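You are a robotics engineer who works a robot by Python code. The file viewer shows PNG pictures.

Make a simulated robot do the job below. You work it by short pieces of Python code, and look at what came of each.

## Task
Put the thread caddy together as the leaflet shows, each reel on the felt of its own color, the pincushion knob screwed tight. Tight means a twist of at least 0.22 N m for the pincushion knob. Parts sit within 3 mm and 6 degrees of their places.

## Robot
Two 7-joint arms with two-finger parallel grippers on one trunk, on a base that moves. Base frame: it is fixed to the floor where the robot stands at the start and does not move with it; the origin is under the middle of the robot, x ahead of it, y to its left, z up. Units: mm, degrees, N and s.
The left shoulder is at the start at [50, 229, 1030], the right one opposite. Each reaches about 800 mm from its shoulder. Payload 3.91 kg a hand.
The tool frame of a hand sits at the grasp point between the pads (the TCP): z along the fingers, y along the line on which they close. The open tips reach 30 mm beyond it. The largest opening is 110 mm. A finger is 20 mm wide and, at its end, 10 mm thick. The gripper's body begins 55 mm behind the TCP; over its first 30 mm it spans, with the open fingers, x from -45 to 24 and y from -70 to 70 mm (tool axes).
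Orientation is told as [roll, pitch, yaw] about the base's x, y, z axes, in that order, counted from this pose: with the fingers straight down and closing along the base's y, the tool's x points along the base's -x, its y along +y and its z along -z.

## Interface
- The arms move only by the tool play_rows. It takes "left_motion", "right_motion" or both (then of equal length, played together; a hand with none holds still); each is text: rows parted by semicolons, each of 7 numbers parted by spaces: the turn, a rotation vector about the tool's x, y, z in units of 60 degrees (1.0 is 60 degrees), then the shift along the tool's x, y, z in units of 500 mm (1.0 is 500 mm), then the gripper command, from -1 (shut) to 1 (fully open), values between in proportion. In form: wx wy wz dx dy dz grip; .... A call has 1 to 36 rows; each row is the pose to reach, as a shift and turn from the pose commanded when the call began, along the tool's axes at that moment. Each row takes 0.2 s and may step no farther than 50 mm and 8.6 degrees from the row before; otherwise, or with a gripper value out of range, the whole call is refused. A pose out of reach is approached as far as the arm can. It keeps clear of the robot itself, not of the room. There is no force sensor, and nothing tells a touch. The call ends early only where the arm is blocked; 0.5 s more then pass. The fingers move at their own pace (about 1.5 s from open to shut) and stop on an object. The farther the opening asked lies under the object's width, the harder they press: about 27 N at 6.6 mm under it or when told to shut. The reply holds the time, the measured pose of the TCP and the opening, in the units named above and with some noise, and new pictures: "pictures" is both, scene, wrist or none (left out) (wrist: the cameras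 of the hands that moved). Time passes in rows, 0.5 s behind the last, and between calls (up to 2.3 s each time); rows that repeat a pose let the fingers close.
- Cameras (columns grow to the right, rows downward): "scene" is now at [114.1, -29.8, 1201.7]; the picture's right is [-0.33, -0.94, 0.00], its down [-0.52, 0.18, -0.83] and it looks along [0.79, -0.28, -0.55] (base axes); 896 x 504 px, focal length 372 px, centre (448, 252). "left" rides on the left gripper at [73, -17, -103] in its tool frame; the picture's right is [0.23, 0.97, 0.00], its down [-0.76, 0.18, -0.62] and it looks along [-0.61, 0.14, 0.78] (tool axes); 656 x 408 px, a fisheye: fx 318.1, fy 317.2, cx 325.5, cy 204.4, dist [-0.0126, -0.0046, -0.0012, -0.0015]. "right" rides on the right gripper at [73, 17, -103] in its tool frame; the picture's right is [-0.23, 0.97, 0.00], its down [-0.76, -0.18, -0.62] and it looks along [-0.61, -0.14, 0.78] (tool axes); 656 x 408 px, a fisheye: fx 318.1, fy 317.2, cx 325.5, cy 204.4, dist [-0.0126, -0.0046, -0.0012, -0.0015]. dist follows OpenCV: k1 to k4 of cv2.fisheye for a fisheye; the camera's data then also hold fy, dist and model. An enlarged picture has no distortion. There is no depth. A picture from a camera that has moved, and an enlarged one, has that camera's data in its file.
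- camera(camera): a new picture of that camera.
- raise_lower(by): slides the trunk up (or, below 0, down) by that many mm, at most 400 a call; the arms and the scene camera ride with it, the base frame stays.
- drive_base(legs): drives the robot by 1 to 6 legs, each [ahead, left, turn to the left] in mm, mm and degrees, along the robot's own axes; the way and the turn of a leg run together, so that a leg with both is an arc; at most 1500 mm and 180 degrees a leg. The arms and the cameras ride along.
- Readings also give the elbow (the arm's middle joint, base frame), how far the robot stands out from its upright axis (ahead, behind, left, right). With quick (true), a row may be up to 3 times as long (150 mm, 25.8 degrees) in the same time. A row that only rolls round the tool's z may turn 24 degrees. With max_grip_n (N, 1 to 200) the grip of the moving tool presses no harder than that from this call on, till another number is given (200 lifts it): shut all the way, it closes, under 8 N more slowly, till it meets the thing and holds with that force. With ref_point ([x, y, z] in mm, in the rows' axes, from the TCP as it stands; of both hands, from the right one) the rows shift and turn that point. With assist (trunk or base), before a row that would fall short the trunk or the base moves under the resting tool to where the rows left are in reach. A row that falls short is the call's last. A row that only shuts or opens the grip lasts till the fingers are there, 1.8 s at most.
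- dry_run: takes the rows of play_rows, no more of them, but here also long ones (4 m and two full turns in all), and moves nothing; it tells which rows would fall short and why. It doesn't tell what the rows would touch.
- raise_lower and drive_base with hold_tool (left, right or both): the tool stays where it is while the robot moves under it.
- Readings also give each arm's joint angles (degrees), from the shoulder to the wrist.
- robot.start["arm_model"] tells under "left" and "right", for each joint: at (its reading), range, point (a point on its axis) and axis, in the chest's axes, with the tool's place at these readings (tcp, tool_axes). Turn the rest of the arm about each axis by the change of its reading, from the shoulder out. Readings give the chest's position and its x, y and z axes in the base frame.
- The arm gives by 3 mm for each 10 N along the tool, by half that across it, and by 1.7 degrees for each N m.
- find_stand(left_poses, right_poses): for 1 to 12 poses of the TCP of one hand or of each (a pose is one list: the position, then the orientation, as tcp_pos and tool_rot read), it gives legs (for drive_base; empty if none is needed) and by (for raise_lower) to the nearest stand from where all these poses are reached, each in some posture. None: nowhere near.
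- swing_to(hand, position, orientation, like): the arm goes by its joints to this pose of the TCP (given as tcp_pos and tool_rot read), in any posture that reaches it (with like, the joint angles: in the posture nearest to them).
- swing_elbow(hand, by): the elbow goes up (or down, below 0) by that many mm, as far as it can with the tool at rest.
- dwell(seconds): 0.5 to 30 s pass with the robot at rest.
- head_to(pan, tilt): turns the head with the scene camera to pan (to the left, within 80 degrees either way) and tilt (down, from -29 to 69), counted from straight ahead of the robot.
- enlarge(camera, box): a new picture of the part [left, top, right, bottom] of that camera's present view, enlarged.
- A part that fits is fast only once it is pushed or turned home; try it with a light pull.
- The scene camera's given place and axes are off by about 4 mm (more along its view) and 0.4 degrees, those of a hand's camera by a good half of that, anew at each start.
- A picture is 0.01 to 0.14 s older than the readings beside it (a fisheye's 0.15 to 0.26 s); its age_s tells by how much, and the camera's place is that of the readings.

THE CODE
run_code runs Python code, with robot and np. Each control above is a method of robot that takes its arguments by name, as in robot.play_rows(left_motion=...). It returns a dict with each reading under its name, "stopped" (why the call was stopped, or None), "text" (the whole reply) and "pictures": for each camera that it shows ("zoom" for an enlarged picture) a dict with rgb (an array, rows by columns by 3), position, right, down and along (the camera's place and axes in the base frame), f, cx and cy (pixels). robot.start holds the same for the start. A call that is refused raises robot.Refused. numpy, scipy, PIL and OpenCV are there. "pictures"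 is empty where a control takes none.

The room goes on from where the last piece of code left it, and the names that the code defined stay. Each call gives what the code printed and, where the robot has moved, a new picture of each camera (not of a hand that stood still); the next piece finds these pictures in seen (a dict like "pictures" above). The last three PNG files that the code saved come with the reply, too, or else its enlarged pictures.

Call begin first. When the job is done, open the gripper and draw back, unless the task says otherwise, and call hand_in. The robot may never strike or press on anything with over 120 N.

Request:
begin()

```text
The code runs in /workdir/runs/start0.
time_s: 0.0
left_tcp_pos: [388.1, 151.0, 1119.0]
left_tool_rot: [0.0, -0.1, 0.1]
left_finger_gap: 110.0
left_joint angles: [121.7, 35.5, -79.3, 94.1, -59.5, 115.2, -111.8]
left_elbow: [274.2, 392.0, 1171.3]
right_tcp_pos: [367.8, -247.9, 1146.7]
right_tool_rot: [0.0, 0.0, 0.0]
right_finger_gap: 109.7
right_joint angles: [-14.9, 140.6, 44.6, 94.9, -38.9, 100.5, -142.8]
right_elbow: [127.1, -415.6, 1264.7]
trunk travel left (down, up): [-250.0, 253.0]
robot x, y, heading: [3.1, 0.0, -0.1]
stands out: [433.0, 295.0, 459.0, 490.0]
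chest position: [-0.3, -1.3, 1029.8]
chest axes: [[1.0, 0.0, 0.0], [0.0, 1.0, 0.0], [0.0, 0.0, 1.0]]
head pan, tilt: [-19.4, 33.6]
at 0 s; pictures: scene, right, left
```

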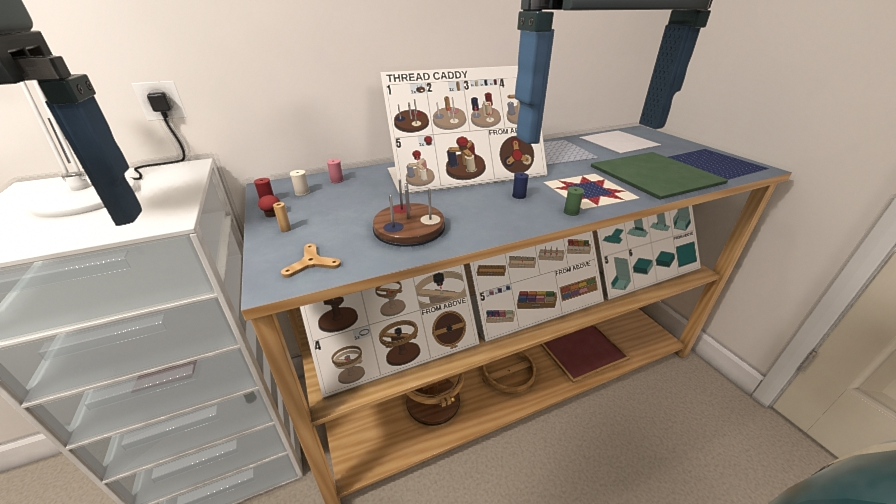

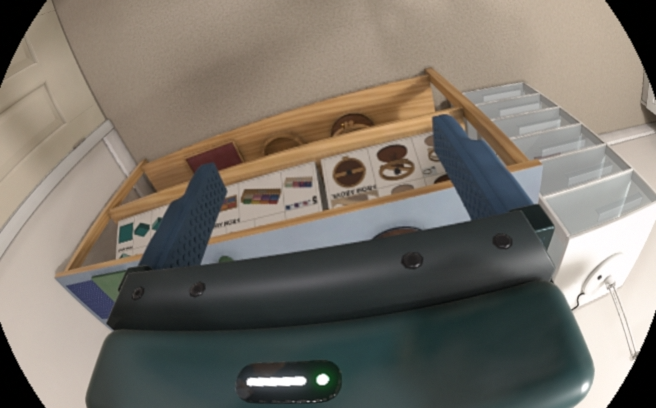

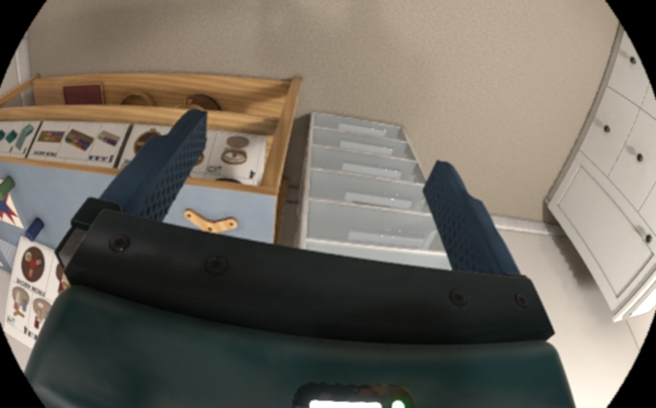

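```python
print(robot.start.keys())
for k,v in robot.start['pictures']['scene'].items():
    if k!='rgb': print(k,v)
print(robot.start['arm_model'])
r=robot.enlarge(camera='scene',box=[375,60,555,195])
r=robot.enlarge(camera='scene',box=[240,150,460,290])
r=robot.enlarge(camera='scene',box=[470,150,650,250])
```

```text
dict_keys(['stopped', 'text', 'time_s', 'left_tcp_pos', 'left_tool_rot', 'left_finger_gap', 'left_joint angles', 'left_elbow', 'right_tcp_pos', 'right_tool_rot', 'right_finger_gap', 'right_joint angles', 'right_elbow', 'trunk travel left (down, up)', 'robot x, y, heading', 'stands out', 'chest position', 'chest axes', 'head pan, tilt', 'pictures', 'arm_model'])
position [ 114.1  -29.8 1201.7]
right [-0.3324 -0.9432  0.    ]
down [-0.5213  0.1837 -0.8333]
along [ 0.786  -0.277  -0.5528]
f 372.4
cx 448.0
cy 252.0
age_s 0.02
{'left': {'at': [121.72, 35.52, -79.3, 94.13, -59.53, 115.16, -111.84], 'range': [[-66.0, 170.0], [-23.0, 147.0], [-147.0, 147.0], [2.0, 144.0], [-164.0, 164.0], [-115.0, 115.0], [-172.0, 172.0]], 'point': [[50.0, 164.6, 0.0], [50.0, 229.0, 0.0], [114.4, 283.0, 39.8], [272.4, 393.1, 141.8], [319.1, 323.0, 191.9], [387.9, 151.7, 278.8], [388.0, 151.7, 223.8]], 'axis': [[0.0, -1.0, 0.0], [-0.5257, 0.0, 0.8507], [-0.6924, -0.581, -0.4279], [0.6083, -0.1511, -0.7792], [-0.3372, 0.8395, -0.426], [0.9277, 0.3732, 0.0011], [-0.0013, 0.0005, 1.0]], 'slides': [False, False, False, False, False, False, False], 'tcp': [388.2, 151.6, 88.8], 'tool_axes': [[-1.0, -0.0013, -0.0013], [-0.0013, 1.0, -0.0005], [0.0013, -0.0005, -1.0]]}, 'right': {'at': [-14.93, 140.62, 44.61, 94.9, -38.89, 100.5, -142.76], 'range': [[-66.0, 170.0], [-23.0, 147.0], [-147.0, 147.0], [2.0, 144.0], [-164.0, 164.0], [-115.0, 115.0], [-172.0, 172.0]], 'point': [[50.0, -164.6,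 0.0], [50.0, -229.0, 0.0], [68.5, -288.0, 69.5], [127.8, -414.8, 236.5], [208.3, -369.4, 269.3], [368.0, -248.0, 306.5], [368.0, -248.0, 251.5]], 'axis': [[0.0, -1.0, 0.0], [-0.9662, 0.0, 0.2577], [0.1992, -0.6344, 0.7469], [-0.5622, 0.5503, 0.6174], [0.7827, 0.5951, 0.1823], [-0.6053, 0.796, 0.0001], [0.0001, 0.0001, -1.0]], 'slides': [False, False, False, False, False, False, False], 'tcp': [368.0, -248.0, 116.5], 'tool_axes': [[-1.0, 0.0, -0.0001], [0.0, 1.0, 0.0001], [0.0001, 0.0001, -1.0]]}}
at 0 s; pictures: 002_zoom.png, 003_zoom.png, 004_zoom.png
```

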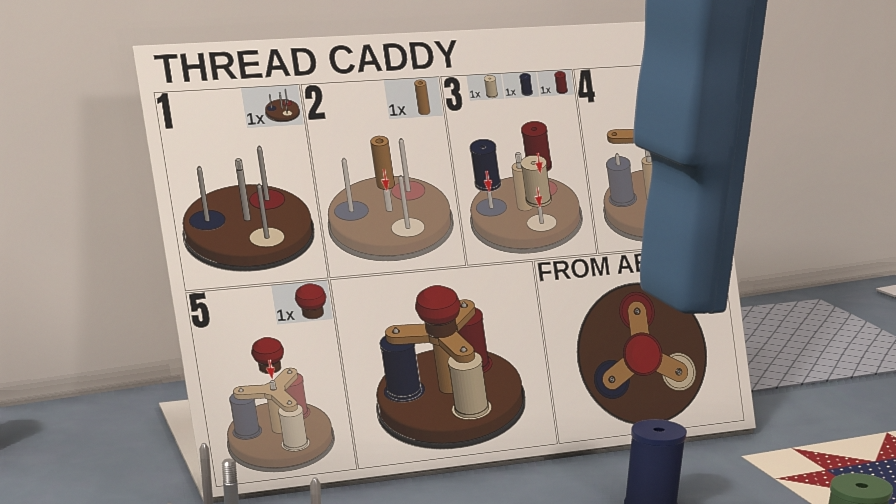

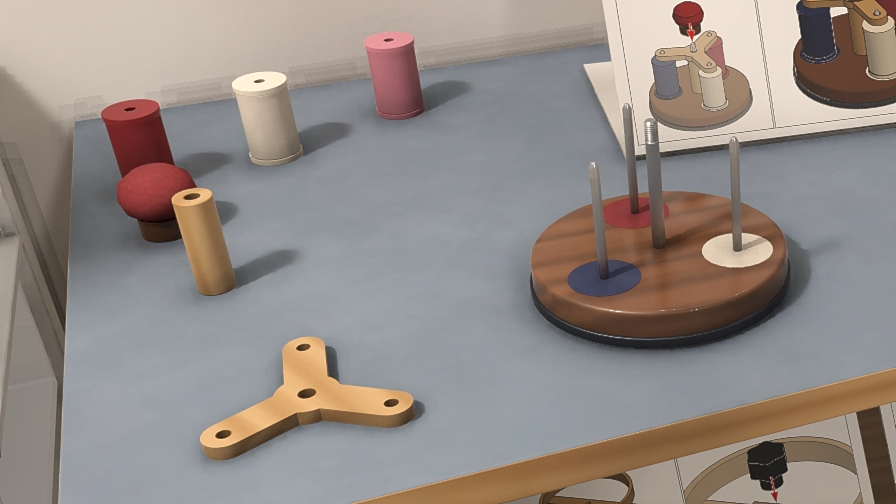

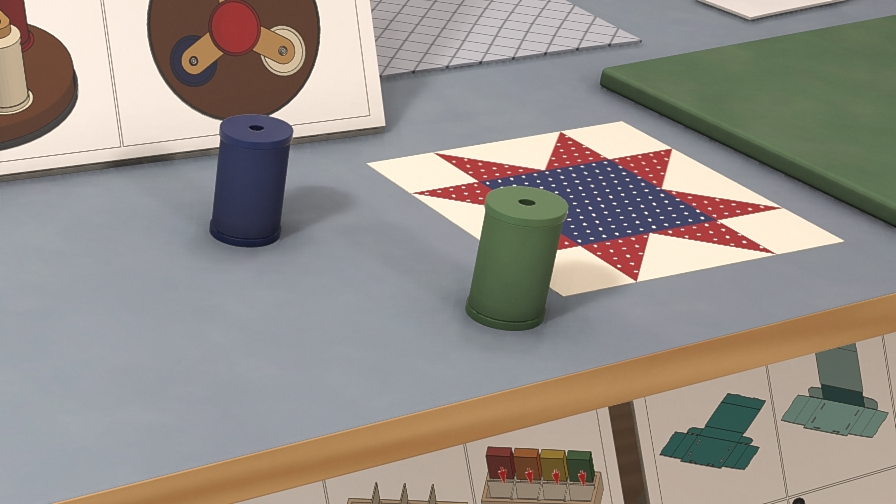

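```python
import cv2
from PIL import Image
from scipy.spatial.transform import Rotation as Rot
R0=np.diag([-1.,1,-1])
def rpy2R(rpy): return Rot.from_euler('xyz',rpy,degrees=True).as_matrix()@R0
def R2rpy(R): return Rot.from_matrix(R@R0.T).as_euler('xyz',degrees=True)
def ray(p,u,v):
    if 'dist' in p and p.get('dist') is not None and np.any(np.array(p['dist'])!=0):
        K=np.array([[p['f'],0,p['cx']],[0,p.get('fy',p['f']),p['cy']],[0,0,1.]])
        x,y=cv2.fisheye.undistortPoints(np.array([[[u,v]]],float),K,np.array(p['dist'],float))[0,0]
    else:
        x=(u-p['cx'])/p['f']; y=(v-p['cy'])/p.get('fy',p['f'])
    d=np.array(p['right'])*x+np.array(p['down'])*y+np.array(p['along'])
    return np.array(p['position'],float),d/np.linalg.norm(d)
def proj(p,X):
    X=np.array(X,float)-np.array(p['position'])
    c=np.array([X@np.array(p['right']),X@np.array(p['down']),X@np.array(p['along'])])
    if 'dist' in p and p.get('dist') is not None and np.any(np.array(p['dist'])!=0):
        r=np.hypot(c[0],c[1]); th=np.arctan2(r,c[2]); k=p['dist']
        td=th*(1+k[0]*th**2+k[1]*th**4+k[2]*th**6+k[3]*th**8)
        return np.array([p['cx']+p['f']*td*c[0]/r,p['cy']+p.get('fy',p['f'])*td*c[1]/r])
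    return np.array([p['cx']+p['f']*c[0]/c[2],p['cy']+p.get('fy',p['f'])*c[1]/c[2]])
def onz(p,u,v,z):
    o,d=ray(p,u,v); return o+d*(z-o[2])/d[2]
def tri(obs):
    A=np.zeros((3,3));b=np.zeros(3);rs=[]
    for p,u,v in obs:
        o,d=ray(p,u,v);M=np.eye(3)-np.outer(d,d);A+=M;b+=M@o;rs.append((o,M))
    X=np.linalg.solve(A,b)
    return X,[round(float(np.linalg.norm(M@(X-o))),2) for o,M in rs]
np.set_printoptions(precision=2,suppress=True)
S0=robot.start['pictures']
print({k:v for k,v in S0['left'].items() if k!='rgb'})
print(tri([(S0['scene'],309,261),(S0['left'],211,227)]))
zl=robot.enlarge(camera='left',box=[150,170,290,260])['pictures']['zoom']
print({k:v for k,v in zl.items() if k!='rgb'})
zs=robot.enlarge(camera='scene',box=[240,150,460,290])['pictures']['zoom']
print({k:v for k,v in zs.items() if k!='rgb'})
```

```text
{'position': array([ 314. ,  134.2, 1221.6]), 'right': array([-0.23,  0.97, -0.  ]), 'down': array([0.76, 0.18, 0.62]), 'along': array([ 0.61,  0.14, -0.78]), 'f': 318.1, 'cx': 325.5, 'cy': 204.4, 'fy': 317.2, 'dist': array([-0.01, -0.  , -0.  , -0.  ]), 'model': 'fisheye', 'age_s': 0.212}
(array([721.08,  21.  , 818.64]), [4.65, 4.65])
{'position': array([ 314. ,  134.2, 1221.6]), 'right': array([-0.23,  0.97, -0.  ]), 'down': array([0.76, 0.18, 0.62]), 'along': array([ 0.61,  0.14, -0.78]), 'f': 1274.6, 'cx': 798.8, 'cy': 278.8, 'age_s': 0.212}
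{'position': array([ 114.1,  -29.8, 1201.7]), 'right': array([-0.33, -0.94,  0.  ]), 'down': array([-0.52,  0.18, -0.83]), 'along': array([ 0.79, -0.28, -0.55]), 'f': 1340.7, 'cx': 800.8, 'cy': 367.2, 'age_s': 0.02}
at 0 s; pictures: 005_zoom.png, 006_zoom.png
```

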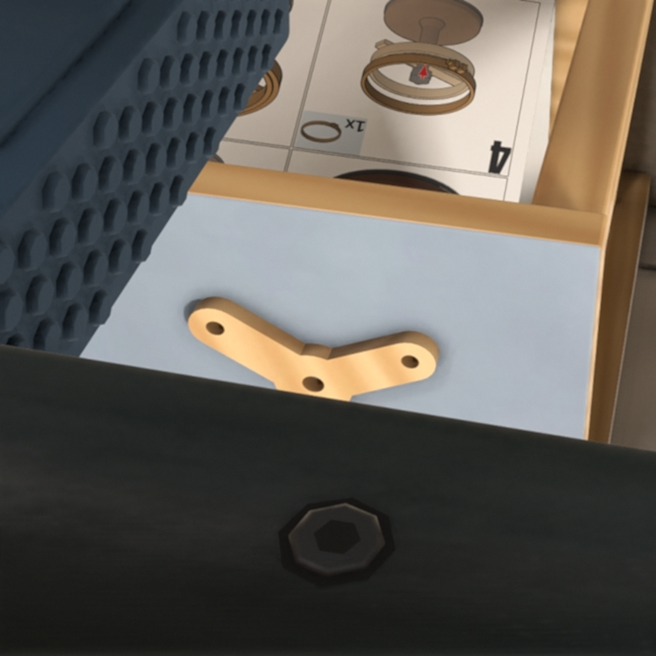

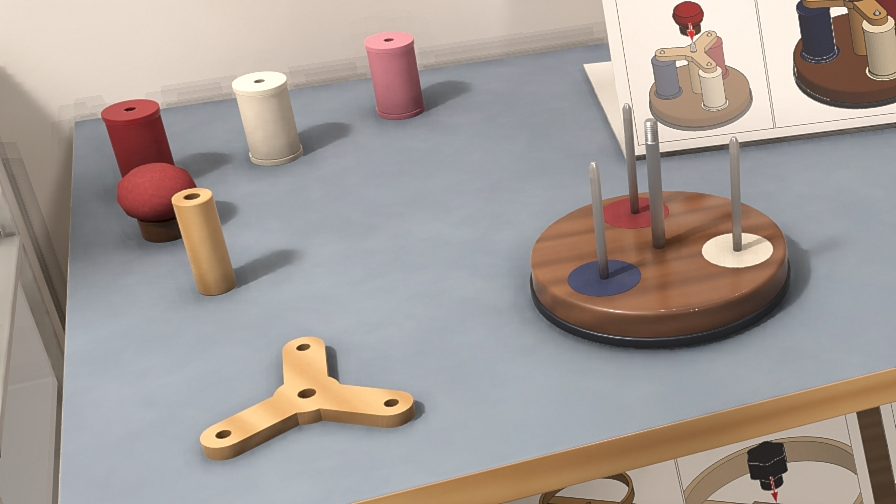

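```python
for a,b in [((306.5,393.5),(313,383)),((223,434.5),(409.5,361.5)),((391,403),(214.5,328))]:
    print(tri([(zs,*a),(zl,*b)]))
for z in (815,830,850):
    print(z)
    for n,(u,v) in dict(spider=(306,398),sleeve=(215,287),knob=(160,233),cream=(275,155),pink=(399,109),base=(660,285)).items():
        print(n,onz(zs,u,v,z))
    for n,(u,v) in dict(FL=(244,310),FR=(790,174),BL=(248,180),BR=(650,127),blue=(520,196),green=(572,211),leafL=(402,189),leafR=(548,176)).items():
        print(n,onz(S0['scene'],u,v,z))
```

```text
(array([729.79,  18.3 , 815.94]), [4.53, 4.53])
(array([708.9 ,  58.32, 814.39]), [4.64, 4.64])
(array([706.5 , -21.51, 816.25]), [4.58, 4.58])
815
spider [720.37  21.12 815.  ]
sleeve [854.07  65.64 815.  ]
knob [935.51  98.24 815.  ]
cream [1031.79   28.84  815.  ]
pink [1085.99  -59.08  815.  ]
base [ 771.46 -175.64  815.  ]
FL [616.55 122.19 815.  ]
FR [  717.18 -1237.84   815.  ]
BL [1165.84  161.76  815.  ]
BR [ 1219.54 -1233.79   815.  ]
blue [ 837.88 -470.31  815.  ]
green [ 728.64 -542.5   815.  ]
leafL [ 973.5  -209.68  815.  ]
leafR [ 925.54 -603.44  815.  ]
830
spider [696.86  19.15 830.  ]
sleeve [825.36  61.94 830.  ]
knob [903.65  93.28 830.  ]
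cream [996.19  26.57 830.  ]
pink [1048.29  -57.95  830.  ]
base [ 745.96 -169.98  830.  ]
FL [597.06 116.3  830.  ]
FR [  693.79 -1190.98   830.  ]
BL [1125.04  154.33  830.  ]
BR [ 1176.66 -1187.09   830.  ]
blue [ 809.8  -453.23  830.  ]
green [ 704.81 -522.61  830.  ]
leafL [ 940.17 -202.7   830.  ]
leafR [ 894.07 -581.19  830.  ]
850
spider [665.5   16.51 850.  ]
sleeve [787.09  57.   850.  ]
knob [861.16  86.65 850.  ]
cream [948.73  23.54 850.  ]
pink [998.03 -56.43 850.  ]
base [ 711.96 -162.44  850.  ]
FL [571.07 108.44 850.  ]
FR [  662.59 -1128.5    850.  ]
BL [1070.64  144.43  850.  ]
BR [ 1119.48 -1124.82   850.  ]
blue [ 772.37 -430.44  850.  ]
green [ 673.02 -496.1   850.  ]
leafL [ 895.72 -193.4   850.  ]
leafR [ 852.1  -551.52  850.  ]
at 0 s; pictures: none, as the robot has not moved
```

```python
ST={}
def upd(r):
    for k,v in r.items():
        if k not in('pictures','text'): ST[k]=v
    return r
upd(robot.start)
def pose(h): return np.array(ST[h+'_tcp_pos'],float),rpy2R(ST[h+'_tool_rot'])
def save(p,name): Image.fromarray(p['rgb']).save(name)
r=upd(robot.head_to(pan=0,tilt=69)); D0=r['pictures']['scene']; save(D0,'a.png')
print(r['text'])
rows=';'.join(f'0 0 0 {0.0} {-0.04*i} {-0.01*i} 1' for i in range(1,6))
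print(robot.dry_run(right_motion=rows)['text'])
r=upd(robot.play_rows(right_motion=rows)); print(r['text'])
r=upd(robot.head_to(pan=-19.4,tilt=33.6))
r=robot.enlarge(camera='scene',box=[375,60,555,195]); save(r['pictures']['zoom'],'b.png')
r=robot.enlarge(camera='scene',box=[460,70,550,130]); save(r['pictures']['zoom'],'c.png')
```

```text
time_s: 1.4
left_tcp_pos: [388.1, 151.0, 1119.0]
left_tool_rot: [0.0, -0.1, 0.1]
left_finger_gap: 110.0
left_joint angles: [121.7, 35.5, -79.3, 94.1, -59.5, 115.2, -111.8]
left_elbow: [274.2, 392.0, 1171.3]
right_tcp_pos: [367.8, -247.9, 1146.7]
right_tool_rot: [0.0, 0.0, 0.0]
right_finger_gap: 109.7
right_joint angles: [-14.9, 140.6, 44.6, 94.9, -38.9, 100.5, -142.8]
right_elbow: [127.1, -415.6, 1264.7]
trunk travel left (down, up): [-250.0, 253.0]
robot x, y, heading: [3.1, 0.0, -0.1]
stands out: [433.0, 295.0, 459.0, 490.0]
chest position: [-0.3, -1.3, 1029.8]
chest axes: [[1.0, 0.0, 0.0], [0.0, 1.0, 0.0], [0.0, 0.0, 1.0]]
head pan, tilt: [0.0, 68.7]
every row is in reach
time_s: 2.9
left_tcp_pos: [388.1, 151.1, 1119.0]
left_tool_rot: [0.0, -0.1, 0.1]
left_finger_gap: 110.0
left_joint angles: [121.7, 35.5, -79.3, 94.1, -59.5, 115.2, -111.8]
left_elbow: [274.2, 392.0, 1171.3]
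right_tcp_pos: [368.4, -350.5, 1171.2]
right_tool_rot: [0.1, 0.0, 0.0]
right_finger_gap: 109.7
right_joint angles: [-12.1, 132.4, 40.6, 85.6, -47.1, 111.1, -155.9]
right_elbow: [110.1, -450.1, 1241.2]
right joints allow a turn about the tool's z of: [340.0, -20.0]
trunk travel left (down, up): [-250.0, 253.0]
robot x, y, heading: [3.1, 0.0, -0.1]
stands out: [433.0, 295.0, 460.0, 521.0]
chest position: [-0.3, -1.2, 1029.8]
chest axes: [[1.0, 0.0, 0.0], [0.0, 1.0, -0.0001], [0.0, 0.0001, 1.0]]
head pan, tilt: [0.0, 68.7]
at 4 s; pictures: scene, right, a.png, b.png, c.png
```

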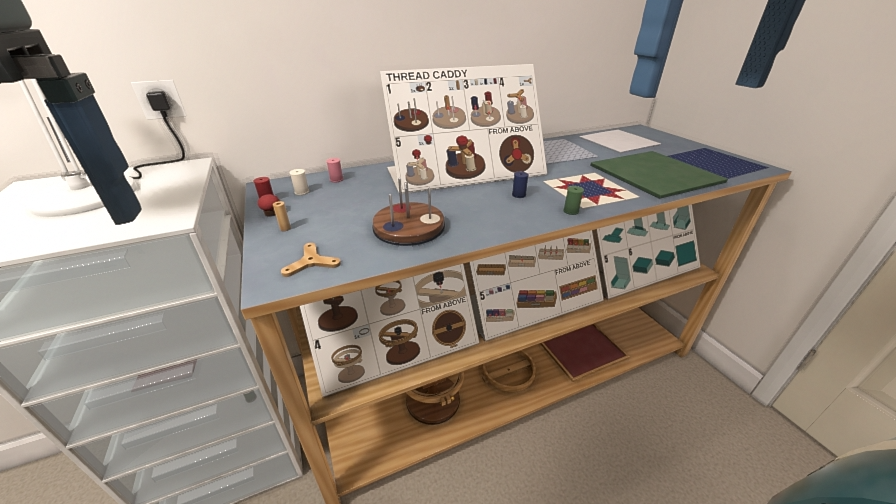

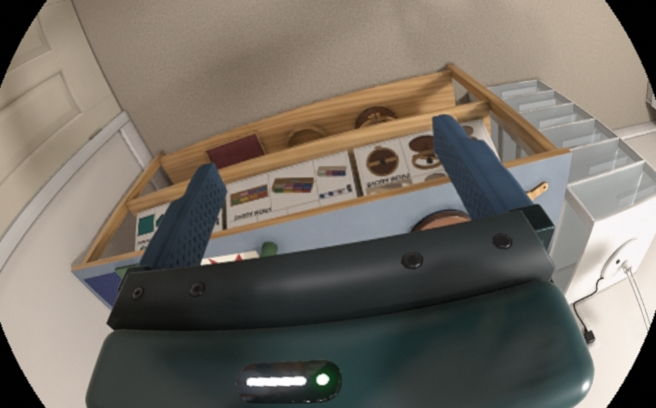

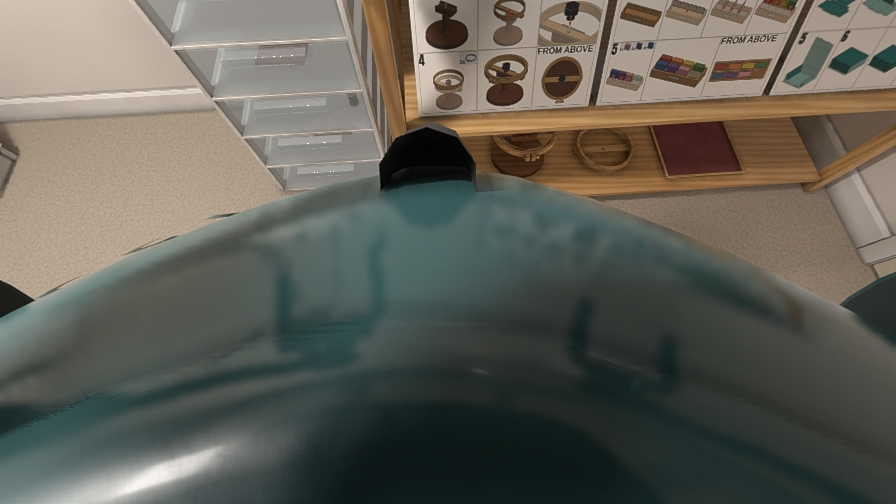

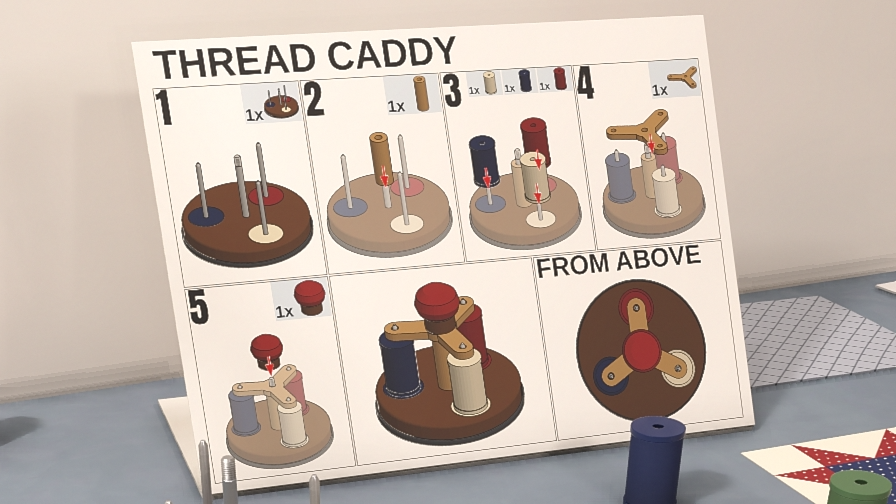

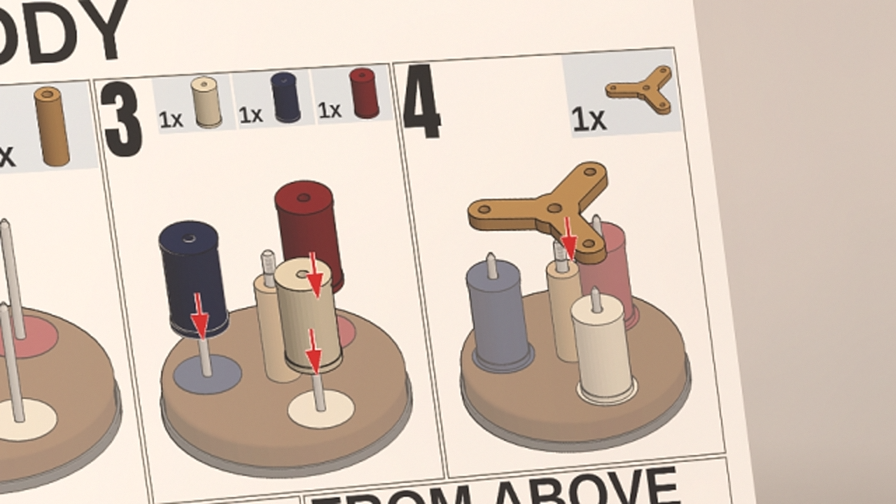

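```python
AM=robot.start['arm_model']
def fk(h,q,chest=None):
    m=AM[h]; R=np.eye(3); t=np.zeros(3); pts=[]
    for i in range(7):
        a=np.array(m['axis'][i]);a=a/np.linalg.norm(a);p=np.array(m['point'][i])
        pts.append(R@p+t)
        Ri=Rot.from_rotvec(a*np.radians(q[i]-m['at'][i])).as_matrix()
        t=t+R@(p-Ri@p); R=R@Ri
    P=R@np.array(m['tcp'])+t; Rt=R@np.array(m['tool_axes']).T
    if chest is None: C=np.array(ST['chest position']);A=np.array(ST['chest axes']).T
    else: C,A=chest
    return A@P+C,A@Rt,[A@p+C for p in pts]
print(fk('right',ST['right_joint angles'])[:2])
GR={'left':1.0,'right':1.0}
def g_of(mm): return float(np.clip(mm/55.-1,-1,1))
def mkrows(dp,rv,g,step=30,astep=7,n=None,hold=0,g0=None):
    # dp (mm) and rv (deg) in tool axes
    dp=np.array(dp,float);rv=np.array(rv,float)
    if n is None:
        n=max(1,int(np.ceil(np.linalg.norm(dp)/step)),int(np.ceil(np.linalg.norm(rv)/astep)))
    rows=[]
    for i in list(range(1,n+1))+[n]*hold:
        s=i/n
        rows.append(' '.join(f'{x:.6f}' for x in [*(rv*s/60),*(dp*s/500),g]))
    return ';'.join(rows)
def delta(h,pos=None,R=None):
    p,Rc=pose(h)
    dp=np.zeros(3) if pos is None else Rc.T@(np.array(pos,float)-p)
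    rv=np.zeros(3) if R is None else Rot.from_matrix(Rc.T@R).as_rotvec(degrees=True)
    return dp,rv
def brief(h):
    return f"{h} {ST[h+'_tcp_pos']} {ST[h+'_tool_rot']} gap {ST[h+'_finger_gap']} q {ST[h+'_joint angles']} t {ST['time_s']} stopped {ST.get('stopped')}"
def play(h,rows,**kw):
    r=upd(robot.play_rows(**{h+'_motion':rows},**kw))
    if r['stopped']: print('STOPPED',r['text'])
    return r
def goto(h,pos=None,rpy=None,R=None,step=30,astep=7,hold=0,check=True,quiet=False,**kw):
    if rpy is not None: R=rpy2R(rpy)
    dp,rv=delta(h,pos,R)
    rows=mkrows(dp,rv,GR[h],step,astep,hold=hold)
    if check:
        t=robot.dry_run(**{h+'_motion':rows})['text']
        if 'every row is in reach' not in t: raise RuntimeError(t)
    r=play(h,rows,**kw)
    if not quiet: print(brief(h))
    return r
def rel(h,d,rvb=(0,0,0),step=30,astep=7,hold=0,quiet=False,**kw):
    p,Rc=pose(h)
    r=play(h,mkrows(Rc.T@np.array(d,float),Rc.T@np.array(rvb,float),GR[h],step,astep,hold=hold),**kw)
    if not quiet: print(brief(h))
    return r
def grip(h,mm,n=1,**kw):
    GR[h]=g_of(mm)
    r=play(h,mkrows([0,0,0],[0,0,0],GR[h],n=1,hold=n-1),**kw); print(brief(h)); return r
rows=mkrows([0,0,0],[0,0,150],1,astep=15)
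print(robot.dry_run(right_motion=rows)['text'])
r=play('right',rows); print(r['text'])
```

```text
(array([ 367.66, -350.74, 1171.41]), array([[-1., -0.,  0.],
       [-0.,  1.,  0.],
       [-0.,  0., -1.]]))
every row is in reach
time_s: 6.6
left_tcp_pos: [388.0, 151.1, 1119.0]
left_tool_rot: [0.0, -0.1, 0.1]
left_finger_gap: 110.0
left_joint angles: [121.7, 35.6, -79.3, 94.2, -59.6, 115.1, -111.8]
left_elbow: [274.2, 392.0, 1171.3]
right_tcp_pos: [368.0, -347.4, 1170.9]
right_tool_rot: [-0.1, 0.0, -150.1]
right_finger_gap: 109.7
right_joint angles: [-4.7, 141.1, 24.2, 86.0, -38.3, 103.6, -13.4]
right_elbow: [88.5, -417.4, 1272.3]
right joints allow a turn about the tool's z of: [190.0, -170.0]
trunk travel left (down, up): [-250.0, 253.0]
robot x, y, heading: [3.1, 0.0, -0.1]
stands out: [465.0, 295.0, 460.0, 487.0]
chest position: [0.0, -0.7, 1031.0]
chest axes: [[1.0, 0.0, 0.0001], [0.0, 1.0, -0.0002], [-0.0001, 0.0002, 1.0]]
head pan, tilt: [-19.5, 33.7]
at 7 s; pictures: scene, right
```

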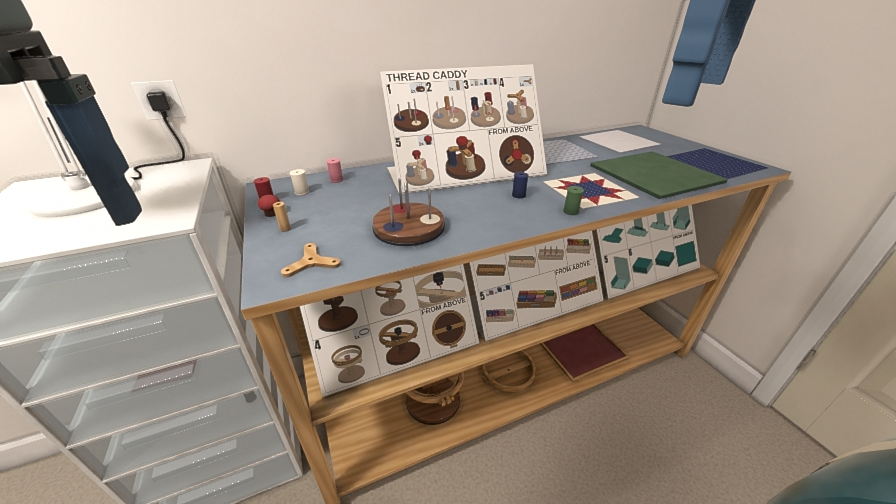

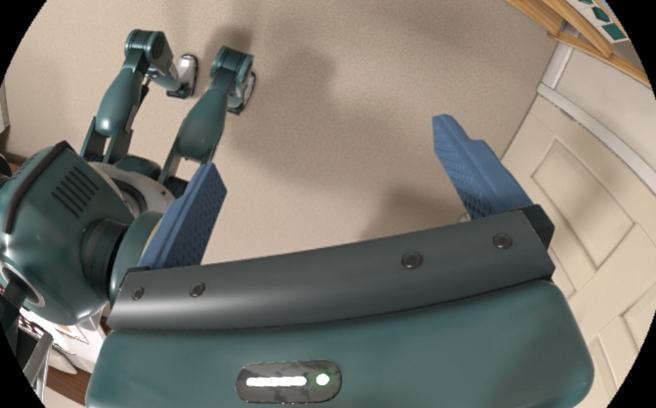

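```python
A1=seen['right']
r=goto('right',[368,-347,1171],[0,0,-115],astep=15,pictures='wrist')
A2=r['pictures']['right']
r=goto('right',[420,-200,1100],[0,0,-150],astep=7,pictures='wrist')
A3=r['pictures']['right']
print(r['text'])
save(A2,'a.png')
for y in (-100,-150,-200):
    o,d=ray(A1,232,47); print(o+d*(y-o[1])/d[1])
print(onz(A1,255,72,0),onz(A1,196,55,0))
```

```text
right [369.2, -347.6, 1170.7] [0.0, 0.2, -115.0] gap 109.7 q [-8.1, 136.6, 32.3, 85.8, -42.9, 107.2, -44.5] t 7.7 stopped None
right [420.0, -200.9, 1099.6] [-0.1, -0.2, -149.8] gap 109.7 q [-31.1, 144.6, 55.3, 91.8, -45.3, 95.5, 13.5] t 9.4 stopped None
time_s: 9.4
left_tcp_pos: [388.0, 150.9, 1119.2]
left_tool_rot: [0.0, -0.1, 0.1]
left_finger_gap: 110.0
left_joint angles: [121.7, 35.5, -79.3, 94.1, -59.5, 115.2, -111.9]
left_elbow: [274.2, 392.0, 1171.3]
right_tcp_pos: [420.0, -200.9, 1099.6]
right_tool_rot: [-0.1, -0.2, -149.8]
right_finger_gap: 109.7
right_joint angles: [-31.1, 144.6, 55.3, 91.8, -45.3, 95.5, 13.5]
right_elbow: [191.7, -395.8, 1248.0]
right joints allow a turn about the tool's z of: [160.0, -200.0]
trunk travel left (down, up): [-250.0, 253.0]
robot x, y, heading: [3.1, 0.0, -0.1]
stands out: [517.0, 295.0, 459.0, 470.0]
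chest position: [0.4, -0.5, 1029.5]
chest axes: [[1.0, -0.0001, 0.0002], [0.0001, 1.0, 0.0001], [-0.0002, -0.0001, 1.0]]
head pan, tilt: [-19.5, 33.7]
[ 211.9  -100.    324.27]
[ 262.38 -150.    534.63]
[ 312.87 -200.    745.  ]
[  47.95 -140.01    0.  ] [ 72.04 127.35   0.  ]
at 9 s; pictures: scene, right, a.png
```

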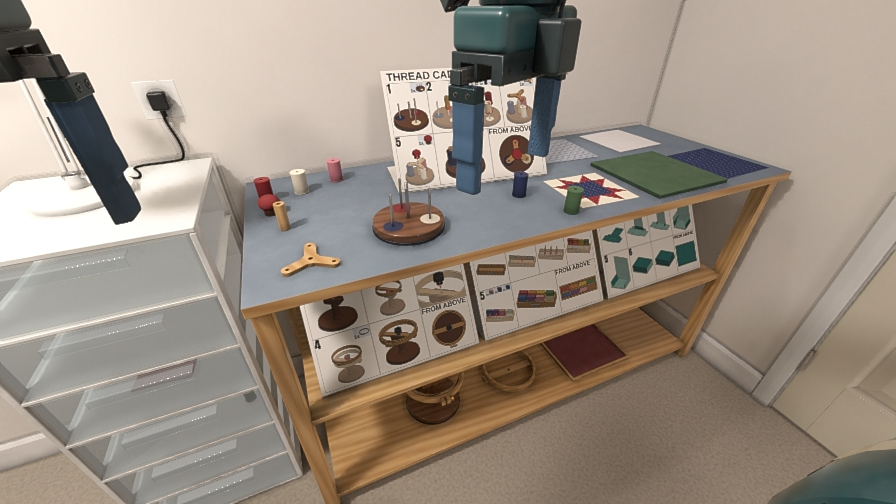

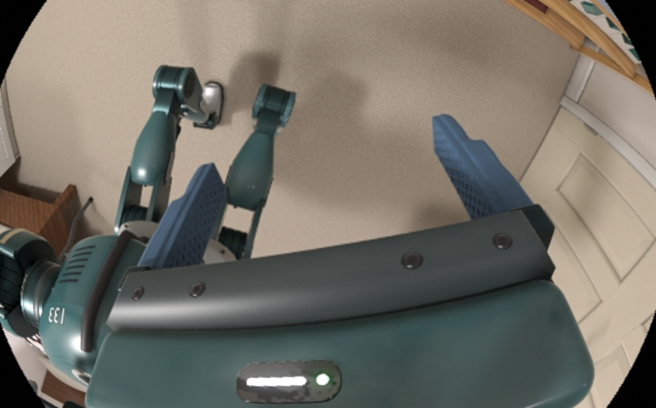

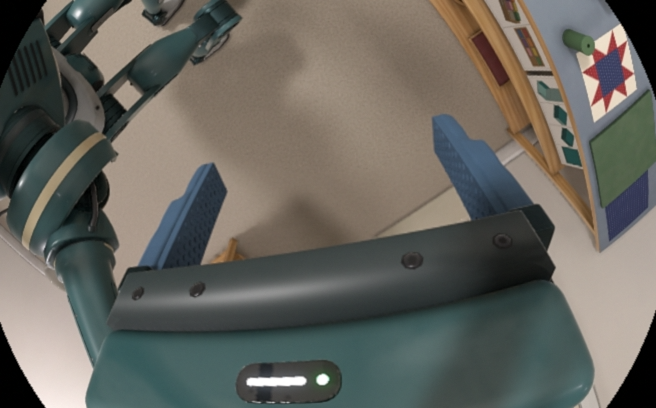

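```python
print(tri([(A1,232,47),(A3,277,88)]))
print(tri([(A1,146,30),(A3,176,66)]))
print(tri([(A1,232,58),(A3,275,101),(A2,222,14)]))
for pitch in (0,-20,-35):
    r=robot.find_stand(left_poses=[[1010,130,850,0,pitch,0],[1035,29,850,0,pitch,0],[775,-176,900,0,0,0],[725,20,840,0,0,0]],right_poses=[[838,-470,850,0,0,0],[775,-176,900,0,0,0]])
    print(pitch,r['text'])
print(rpy2R([0,-35,0]))
print(onz(zs,131,109,860),onz(zs,259,81,860),onz(zs,389,40,860))
```

```text
(array([ 248.56, -137.48,  490.22]), [3.54, 3.54])
(array([263.82, 104.64, 515.73]), [7.77, 7.77])
(array([ 199.25, -142.78,  453.39]), [14.67, 6.21, 17.07])
0 legs: [[375.0, -75.0, 0.0], [0.0, 0.0, -15.0]]
by: 0.0
-20 legs: [[375.0, -150.0, 0.0], [0.0, 0.0, -15.0]]
by: 100.0
-35 legs: [[375.0, -150.0, 0.0]]
by: 0.0
[[-0.82  0.    0.57]
 [ 0.    1.    0.  ]
 [-0.57  0.   -0.82]]
[1030.77  108.54  860.  ] [1054.32   29.39  860.  ] [1106.96  -61.21  860.  ]
at 9 s; pictures: scene
```

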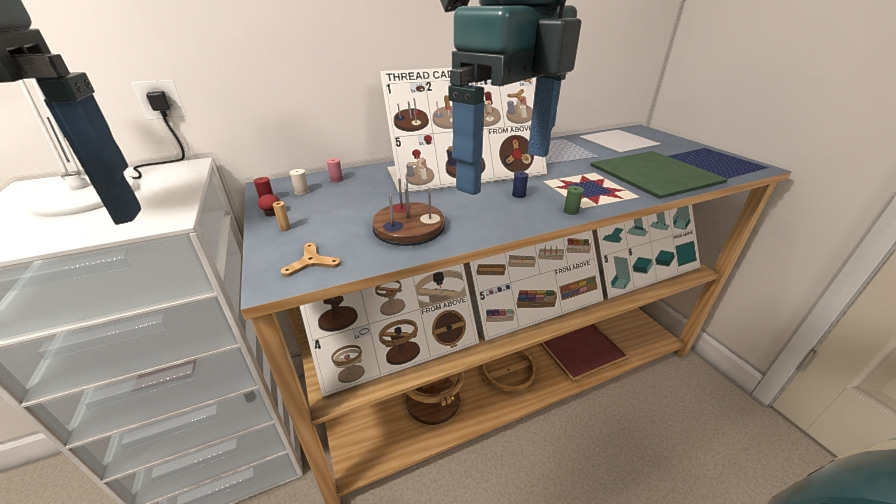

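```python
r=upd(robot.raise_lower(by=120)); print(r['text'])
B1=robot.camera(camera='right')['pictures']['right']; save(B1,'a.png')
r=goto('right',[340,-350,1200],[0,0,-150],pictures='wrist')
B2=r['pictures']['right']
```

```text
time_s: 11.4
left_tcp_pos: [388.7, 152.4, 1237.7]
left_tool_rot: [0.0, -0.1, 0.1]
left_finger_gap: 110.0
left_joint angles: [121.9, 35.4, -79.3, 93.7, -59.4, 115.4, -111.9]
left_elbow: [272.1, 393.5, 1291.8]
right_tcp_pos: [419.7, -199.7, 1219.2]
right_tool_rot: [-0.1, -0.2, -149.7]
right_finger_gap: 109.7
right_joint angles: [-31.2, 144.5, 55.6, 91.5, -45.2, 95.8, 13.4]
right_elbow: [197.7, -398.4, 1364.7]
trunk travel left (down, up): [-370.0, 133.0]
robot x, y, heading: [3.1, 0.0, -0.1]
stands out: [517.0, 295.0, 459.0, 470.0]
chest position: [0.6, 0.7, 1147.0]
chest axes: [[1.0, 0.0, -0.0001], [0.0, 1.0, 0.0], [0.0001, 0.0, 1.0]]
head pan, tilt: [-19.5, 33.7]
right [338.9, -351.4, 1199.9] [0.2, -0.1, -150.1] gap 109.7 q [-12.9, 116.2, 42.9, 107.1, -56.0, 106.6, 5.2] t 13.0 stopped None
at 13 s; pictures: scene, right, left, a.png
```

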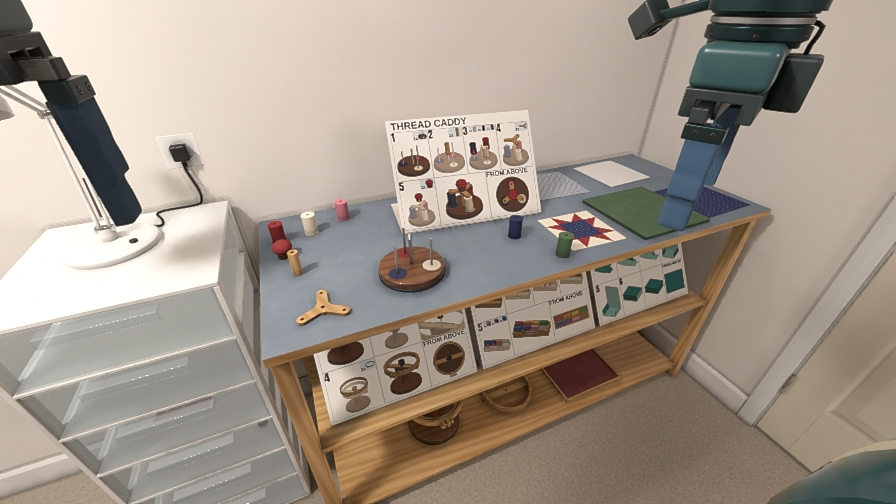

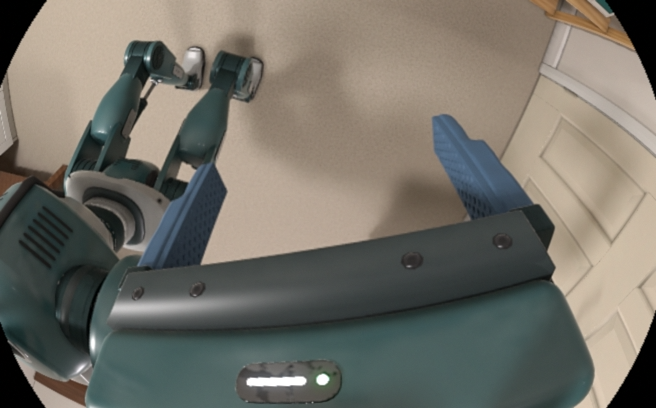

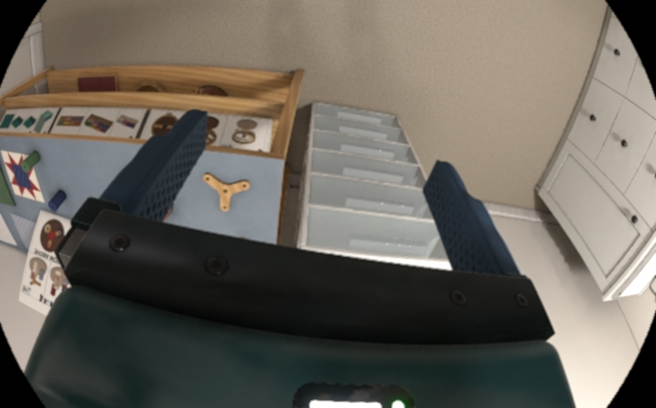

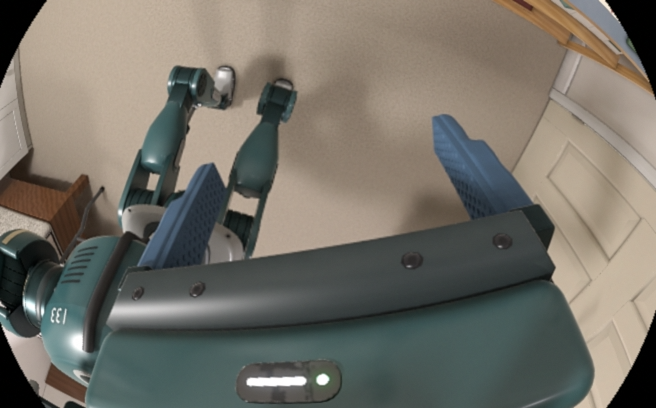

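```python
print(tri([(B1,280,85),(B2,234,55)]))
print(tri([(B1,189,67),(B2,146,41)]))
S1=seen['scene']
print('FL',tri([(S0['scene'],243,312),(S1,262,364)]))
print('FR',tri([(S0['scene'],791,173),(S1,771,211)]))
print('midshelf L',tri([(S0['scene'],312,420),(S1,324,441)]))
print('leaf bl',tri([(S0['scene'],323,396),(S1,334,424)]))
print('leaflet TL',tri([(S0['scene'],380,71),(S1,386,121)]),tri([(S0['scene'],534,65),(S1,528,110)]))
print('drawer corner',tri([(S0['scene'],203,225),(S1,219,281)]))
print('lamp',tri([(S0['scene'],76,182),(S1,108,233)]))
from scipy.optimize import least_squares
def ik(h,P,R,q0,chest=None,wq=0.02):
    lo=np.array(AM[h]['range'])[:,0];hi=np.array(AM[h]['range'])[:,1];q0=np.clip(np.array(q0,float),lo+.1,hi-.1)
    def f(q):
        p,Rr,_=fk(h,q,chest)
        return np.r_[p-P,Rot.from_matrix(Rr@R.T).as_rotvec(degrees=True)*3,wq*(q-q0)]
    s=least_squares(f,q0,bounds=(lo,hi),max_nfev=60)
    return s.x,np.linalg.norm(s.fun[:6]),np.min(np.minimum(s.x-lo,hi-s.x))
def chest_at(x,y,hd,z): return (np.array([x,y,z],float),Rot.from_euler('z',hd,degrees=True).as_matrix())
rng=np.random.default_rng(0)
def sols(h,P,rpy,chest=None,n=12):
    lo=np.array(AM[h]['range'])[:,0];hi=np.array(AM[h]['range'])[:,1];out=[]
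    for i in range(n):
        q,e,m=ik(h,np.array(P,float),rpy2R(rpy),lo+(hi-lo)*(0.15+0.7*rng.random(7)),chest)
        if e<1: out.append((m,q,fk(h,q,chest)[2][3]))
    return sorted(out,key=lambda t:-t[0])
ch=chest_at(350,-130,0,1147)
for h,P,rpy in [('left',[1020,108,860],[0,-20,0]),('left',[1045,29,860],[0,-25,0]),('left',[775,-176,900],[0,0,-30]),('left',[725,20,840],[0,0,0]),('right',[838,-470,860],[0,0,0]),('right',[775,-176,900],[0,0,30])]:
    print(h,P,rpy)
    for m,q,e in sols(h,P,rpy,ch)[:4]: print('  ',round(m),q.round(),e.round())
```

```text
(array([ 176.76, -129.43,  390.05]), [3.44, 3.44])
(array([180.46, 160.74, 406.33]), [0.79, 0.79])
FL (array([626.19, 129.27, 803.83]), [1.71, 1.71])
FR (array([  728.8 , -1265.74,   809.6 ]), [1.13, 1.13])
midshelf L (array([793.19, 116.42, 266.6 ]), [5.58, 5.58])
leaf bl (array([715.83,  63.14, 446.03]), [2.68, 2.68])
leaflet TL (array([1110.99, -207.77, 1067.8 ]), [2.08, 2.08]) (array([1108.03, -629.76, 1064.24]), [0.82, 0.82])
drawer corner (array([787.23, 189.28, 883.6 ]), [5.62, 5.62])
lamp (array([1015.66,  436.08,  908.25]), [1.49, 1.49])
left [1020, 108, 860] [0, -20, 0]
   36 [ 60.  18. -40.  52.  37. -79.  17.] [ 665.  183. 1009.]
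   32 [  90.   24. -115.   52.   96.  -52.   30.] [ 690.  210. 1137.]
   31 [ 55.   9. -18.  52.  18. -84.   8.] [661. 143. 985.]
   31 [ 54.   8. -15.  52.  15. -84.   7.] [661. 138. 983.]
left [1045, 29, 860] [0, -25, 0]
   38 [ 77.  15. -85.  44.  66. -60.  34.] [ 697.  158. 1078.]
   29 [ 61.   6. -38.  44.  27. -73.  21.] [ 679.  121. 1013.]
   29 [  86.   13. -110.   44.  -93.   51. -143.] [ 705.  153. 1118.]
   29 [  88.   12. -117.   44.  -86.   49. -143.] [ 706.  148. 1129.]
left [775, -176, 900] [0, 0, -30]
   29 [ 84.   7. -93.  87.  84. -86.  51.] [ 708.  116. 1112.]
   0 [  54.   -1.  -57.   87.   48. -115.   38.] [658.  76. 975.]
left [725, 20, 840] [0, 0, 0]
   27 [  85.   43. -107.  117.   77.  -74.   77.] [ 640.  294. 1119.]
   26 [ 64.  44. -82. 117.  68. -89.  72.] [ 614.  299. 1044.]
   26 [  97.   38. -121.  117.   82.  -64.   79.] [ 653.  278. 1166.]
   22 [ 100.   37. -125.  117.  -96.   60. -101.] [ 656.  271. 1180.]
right [838, -470, 860] [0, 0, 0]
   37 [ 81.  58. -94.  89.  85. -78.  32.] [ 580. -610. 1115.]
   36 [ 78.  58. -90.  89.  83. -79.  32.] [ 578. -610. 1108.]
   34 [ 74.  58. -85.  89.  81. -81.  32.] [ 576. -610. 1098.]
   24 [  80.   58.  -94.   89.  -95.   78. -148.] [ 580. -610. 1114.]
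right [775, -176, 900] [0, 0, 30]
   39 [  94.   22. -105.  100.  -89.   76. -132.] [ 695. -457. 1161.]
   18 [ 72.  23. -79. 100.  74. -97.  45.] [ 681. -460. 1060.]
   2 [  55.   16.  -58.  100.   58. -113.   38.] [ 654. -430.  983.]
   0 [  53.   15.  -56.  100.   56. -115.   36.] [ 650. -423.  973.]
at 13 s; pictures: none, as the robot has not moved
```

```python
for h,P,like in [('left',[430,230,1080],[85,35,-100,95,80,-75,50]),('right',[420,-330,1080],[80,50,-95,95,80,-78,35])]:
    q,e,m=ik(h,np.array(P,float),rpy2R([0,0,0]),like); print(q,e,m)
    try:
        r=upd(robot.swing_to(hand=h,position=P,orientation=[0,0,0],like=[float(x) for x in q])); print(brief(h))
    except robot.Refused as ex: print(ex)
print(r['text'])
```

```text
[ 106.16   52.28  -88.35  106.29  103.71 -100.95   55.47] 0.00427590201813874 14.048048870668367
left [430.1, 230.4, 1079.8] [-0.1, -0.1, -0.1] gap 110.0 q [104.1, 52.1, -85.7, 106.3, 102.8, -102.2, 55.7] t 18.2 stopped None
[ 101.63   65.99  -82.16  105.35   99.75 -106.44   41.08] 0.004336064783878527 8.5590767986413
right [419.7, -330.1, 1080.7] [0.2, 0.0, 0.0] gap 109.7 q [94.8, 65.8, -74.7, 105.9, 97.6, -108.2, 41.5] t 24.0 stopped None
time_s: 24.0
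left_tcp_pos: [430.5, 230.4, 1079.6]
left_tool_rot: [-0.1, -0.1, -0.1]
left_finger_gap: 110.0
left_joint angles: [102.9, 52.3, -85.2, 106.7, 102.0, -101.9, 55.8]
left_elbow: [251.6, 460.9, 1202.0]
right_tcp_pos: [419.7, -330.1, 1080.7]
right_tool_rot: [0.2, 0.0, 0.0]
right_finger_gap: 109.7
right_joint angles: [94.8, 65.8, -74.7, 105.9, 97.6, -108.2, 41.5]
right_elbow: [191.4, -503.4, 1172.1]
trunk travel left (down, up): [-370.0, 133.0]
robot x, y, heading: [3.1, 0.0, -0.1]
stands out: [477.0, 295.0, 526.0, 570.0]
chest position: [1.1, -0.4, 1155.7]
chest axes: [[1.0, 0.0, -0.0002], [0.0, 1.0, 0.0001], [0.0002, -0.0001, 1.0]]
head pan, tilt: [-19.5, 33.7]
at 24 s; pictures: scene, right, left
```

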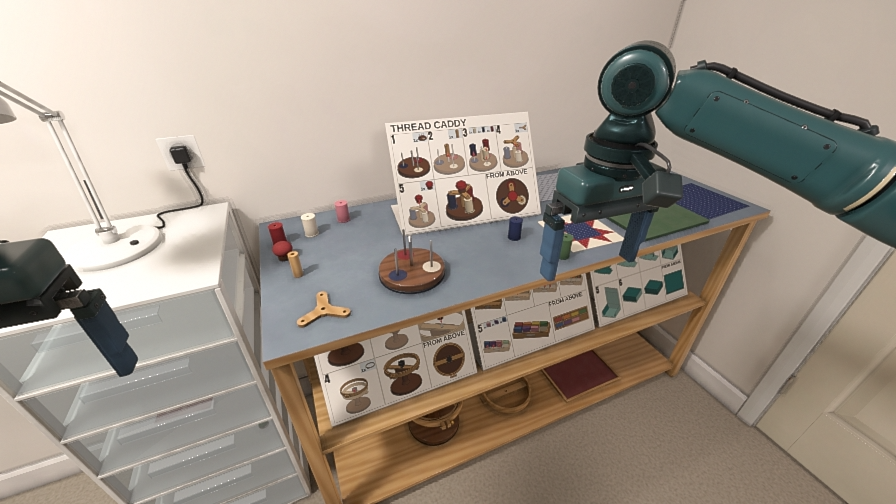

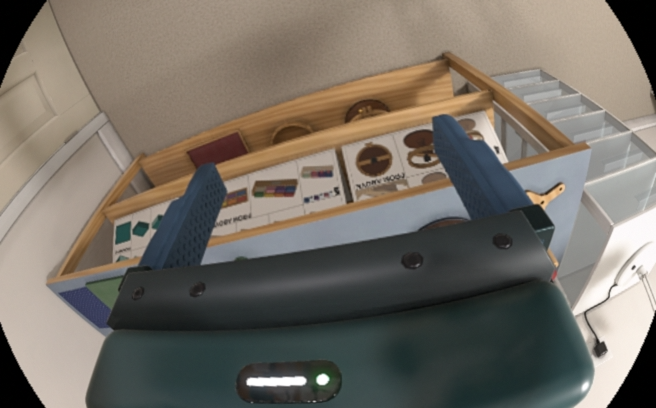

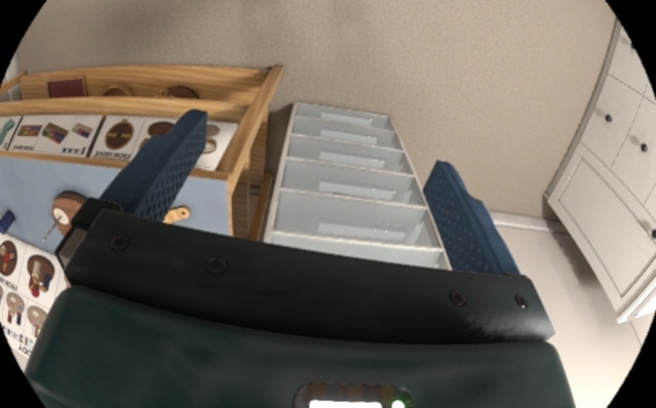

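```python
L1=upd(robot.head_to(pan=20,tilt=20))['pictures']['scene']; save(L1,'a.png')
r=upd(robot.drive_base(legs=[[180,-100,0]])); print(r['text'])
L2=r['pictures']['scene']
```

```text
time_s: 27.4
left_tcp_pos: [612.8, 128.5, 1080.0]
left_tool_rot: [-0.1, -0.1, -0.1]
left_finger_gap: 110.0
left_joint angles: [102.9, 52.3, -85.2, 106.6, 102.0, -101.9, 55.8]
left_elbow: [431.0, 359.2, 1204.8]
right_tcp_pos: [602.6, -431.0, 1079.5]
right_tool_rot: [-0.1, 0.1, 0.0]
right_finger_gap: 109.7
right_joint angles: [94.8, 65.6, -74.7, 105.7, 97.5, -108.5, 41.7]
right_elbow: [378.2, -606.0, 1171.4]
trunk travel left (down, up): [-376.0, 127.0]
robot x, y, heading: [178.0, -102.0, 0.3]
stands out: [477.0, 295.0, 525.0, 570.0]
chest position: [183.3, -101.5, 1155.3]
chest axes: [[1.0, -0.0001, -0.0002], [0.0001, 1.0, 0.0002], [0.0002, -0.0002, 1.0]]
head pan, tilt: [20.1, 20.1]
at 27 s; pictures: scene, right, left, a.png
```

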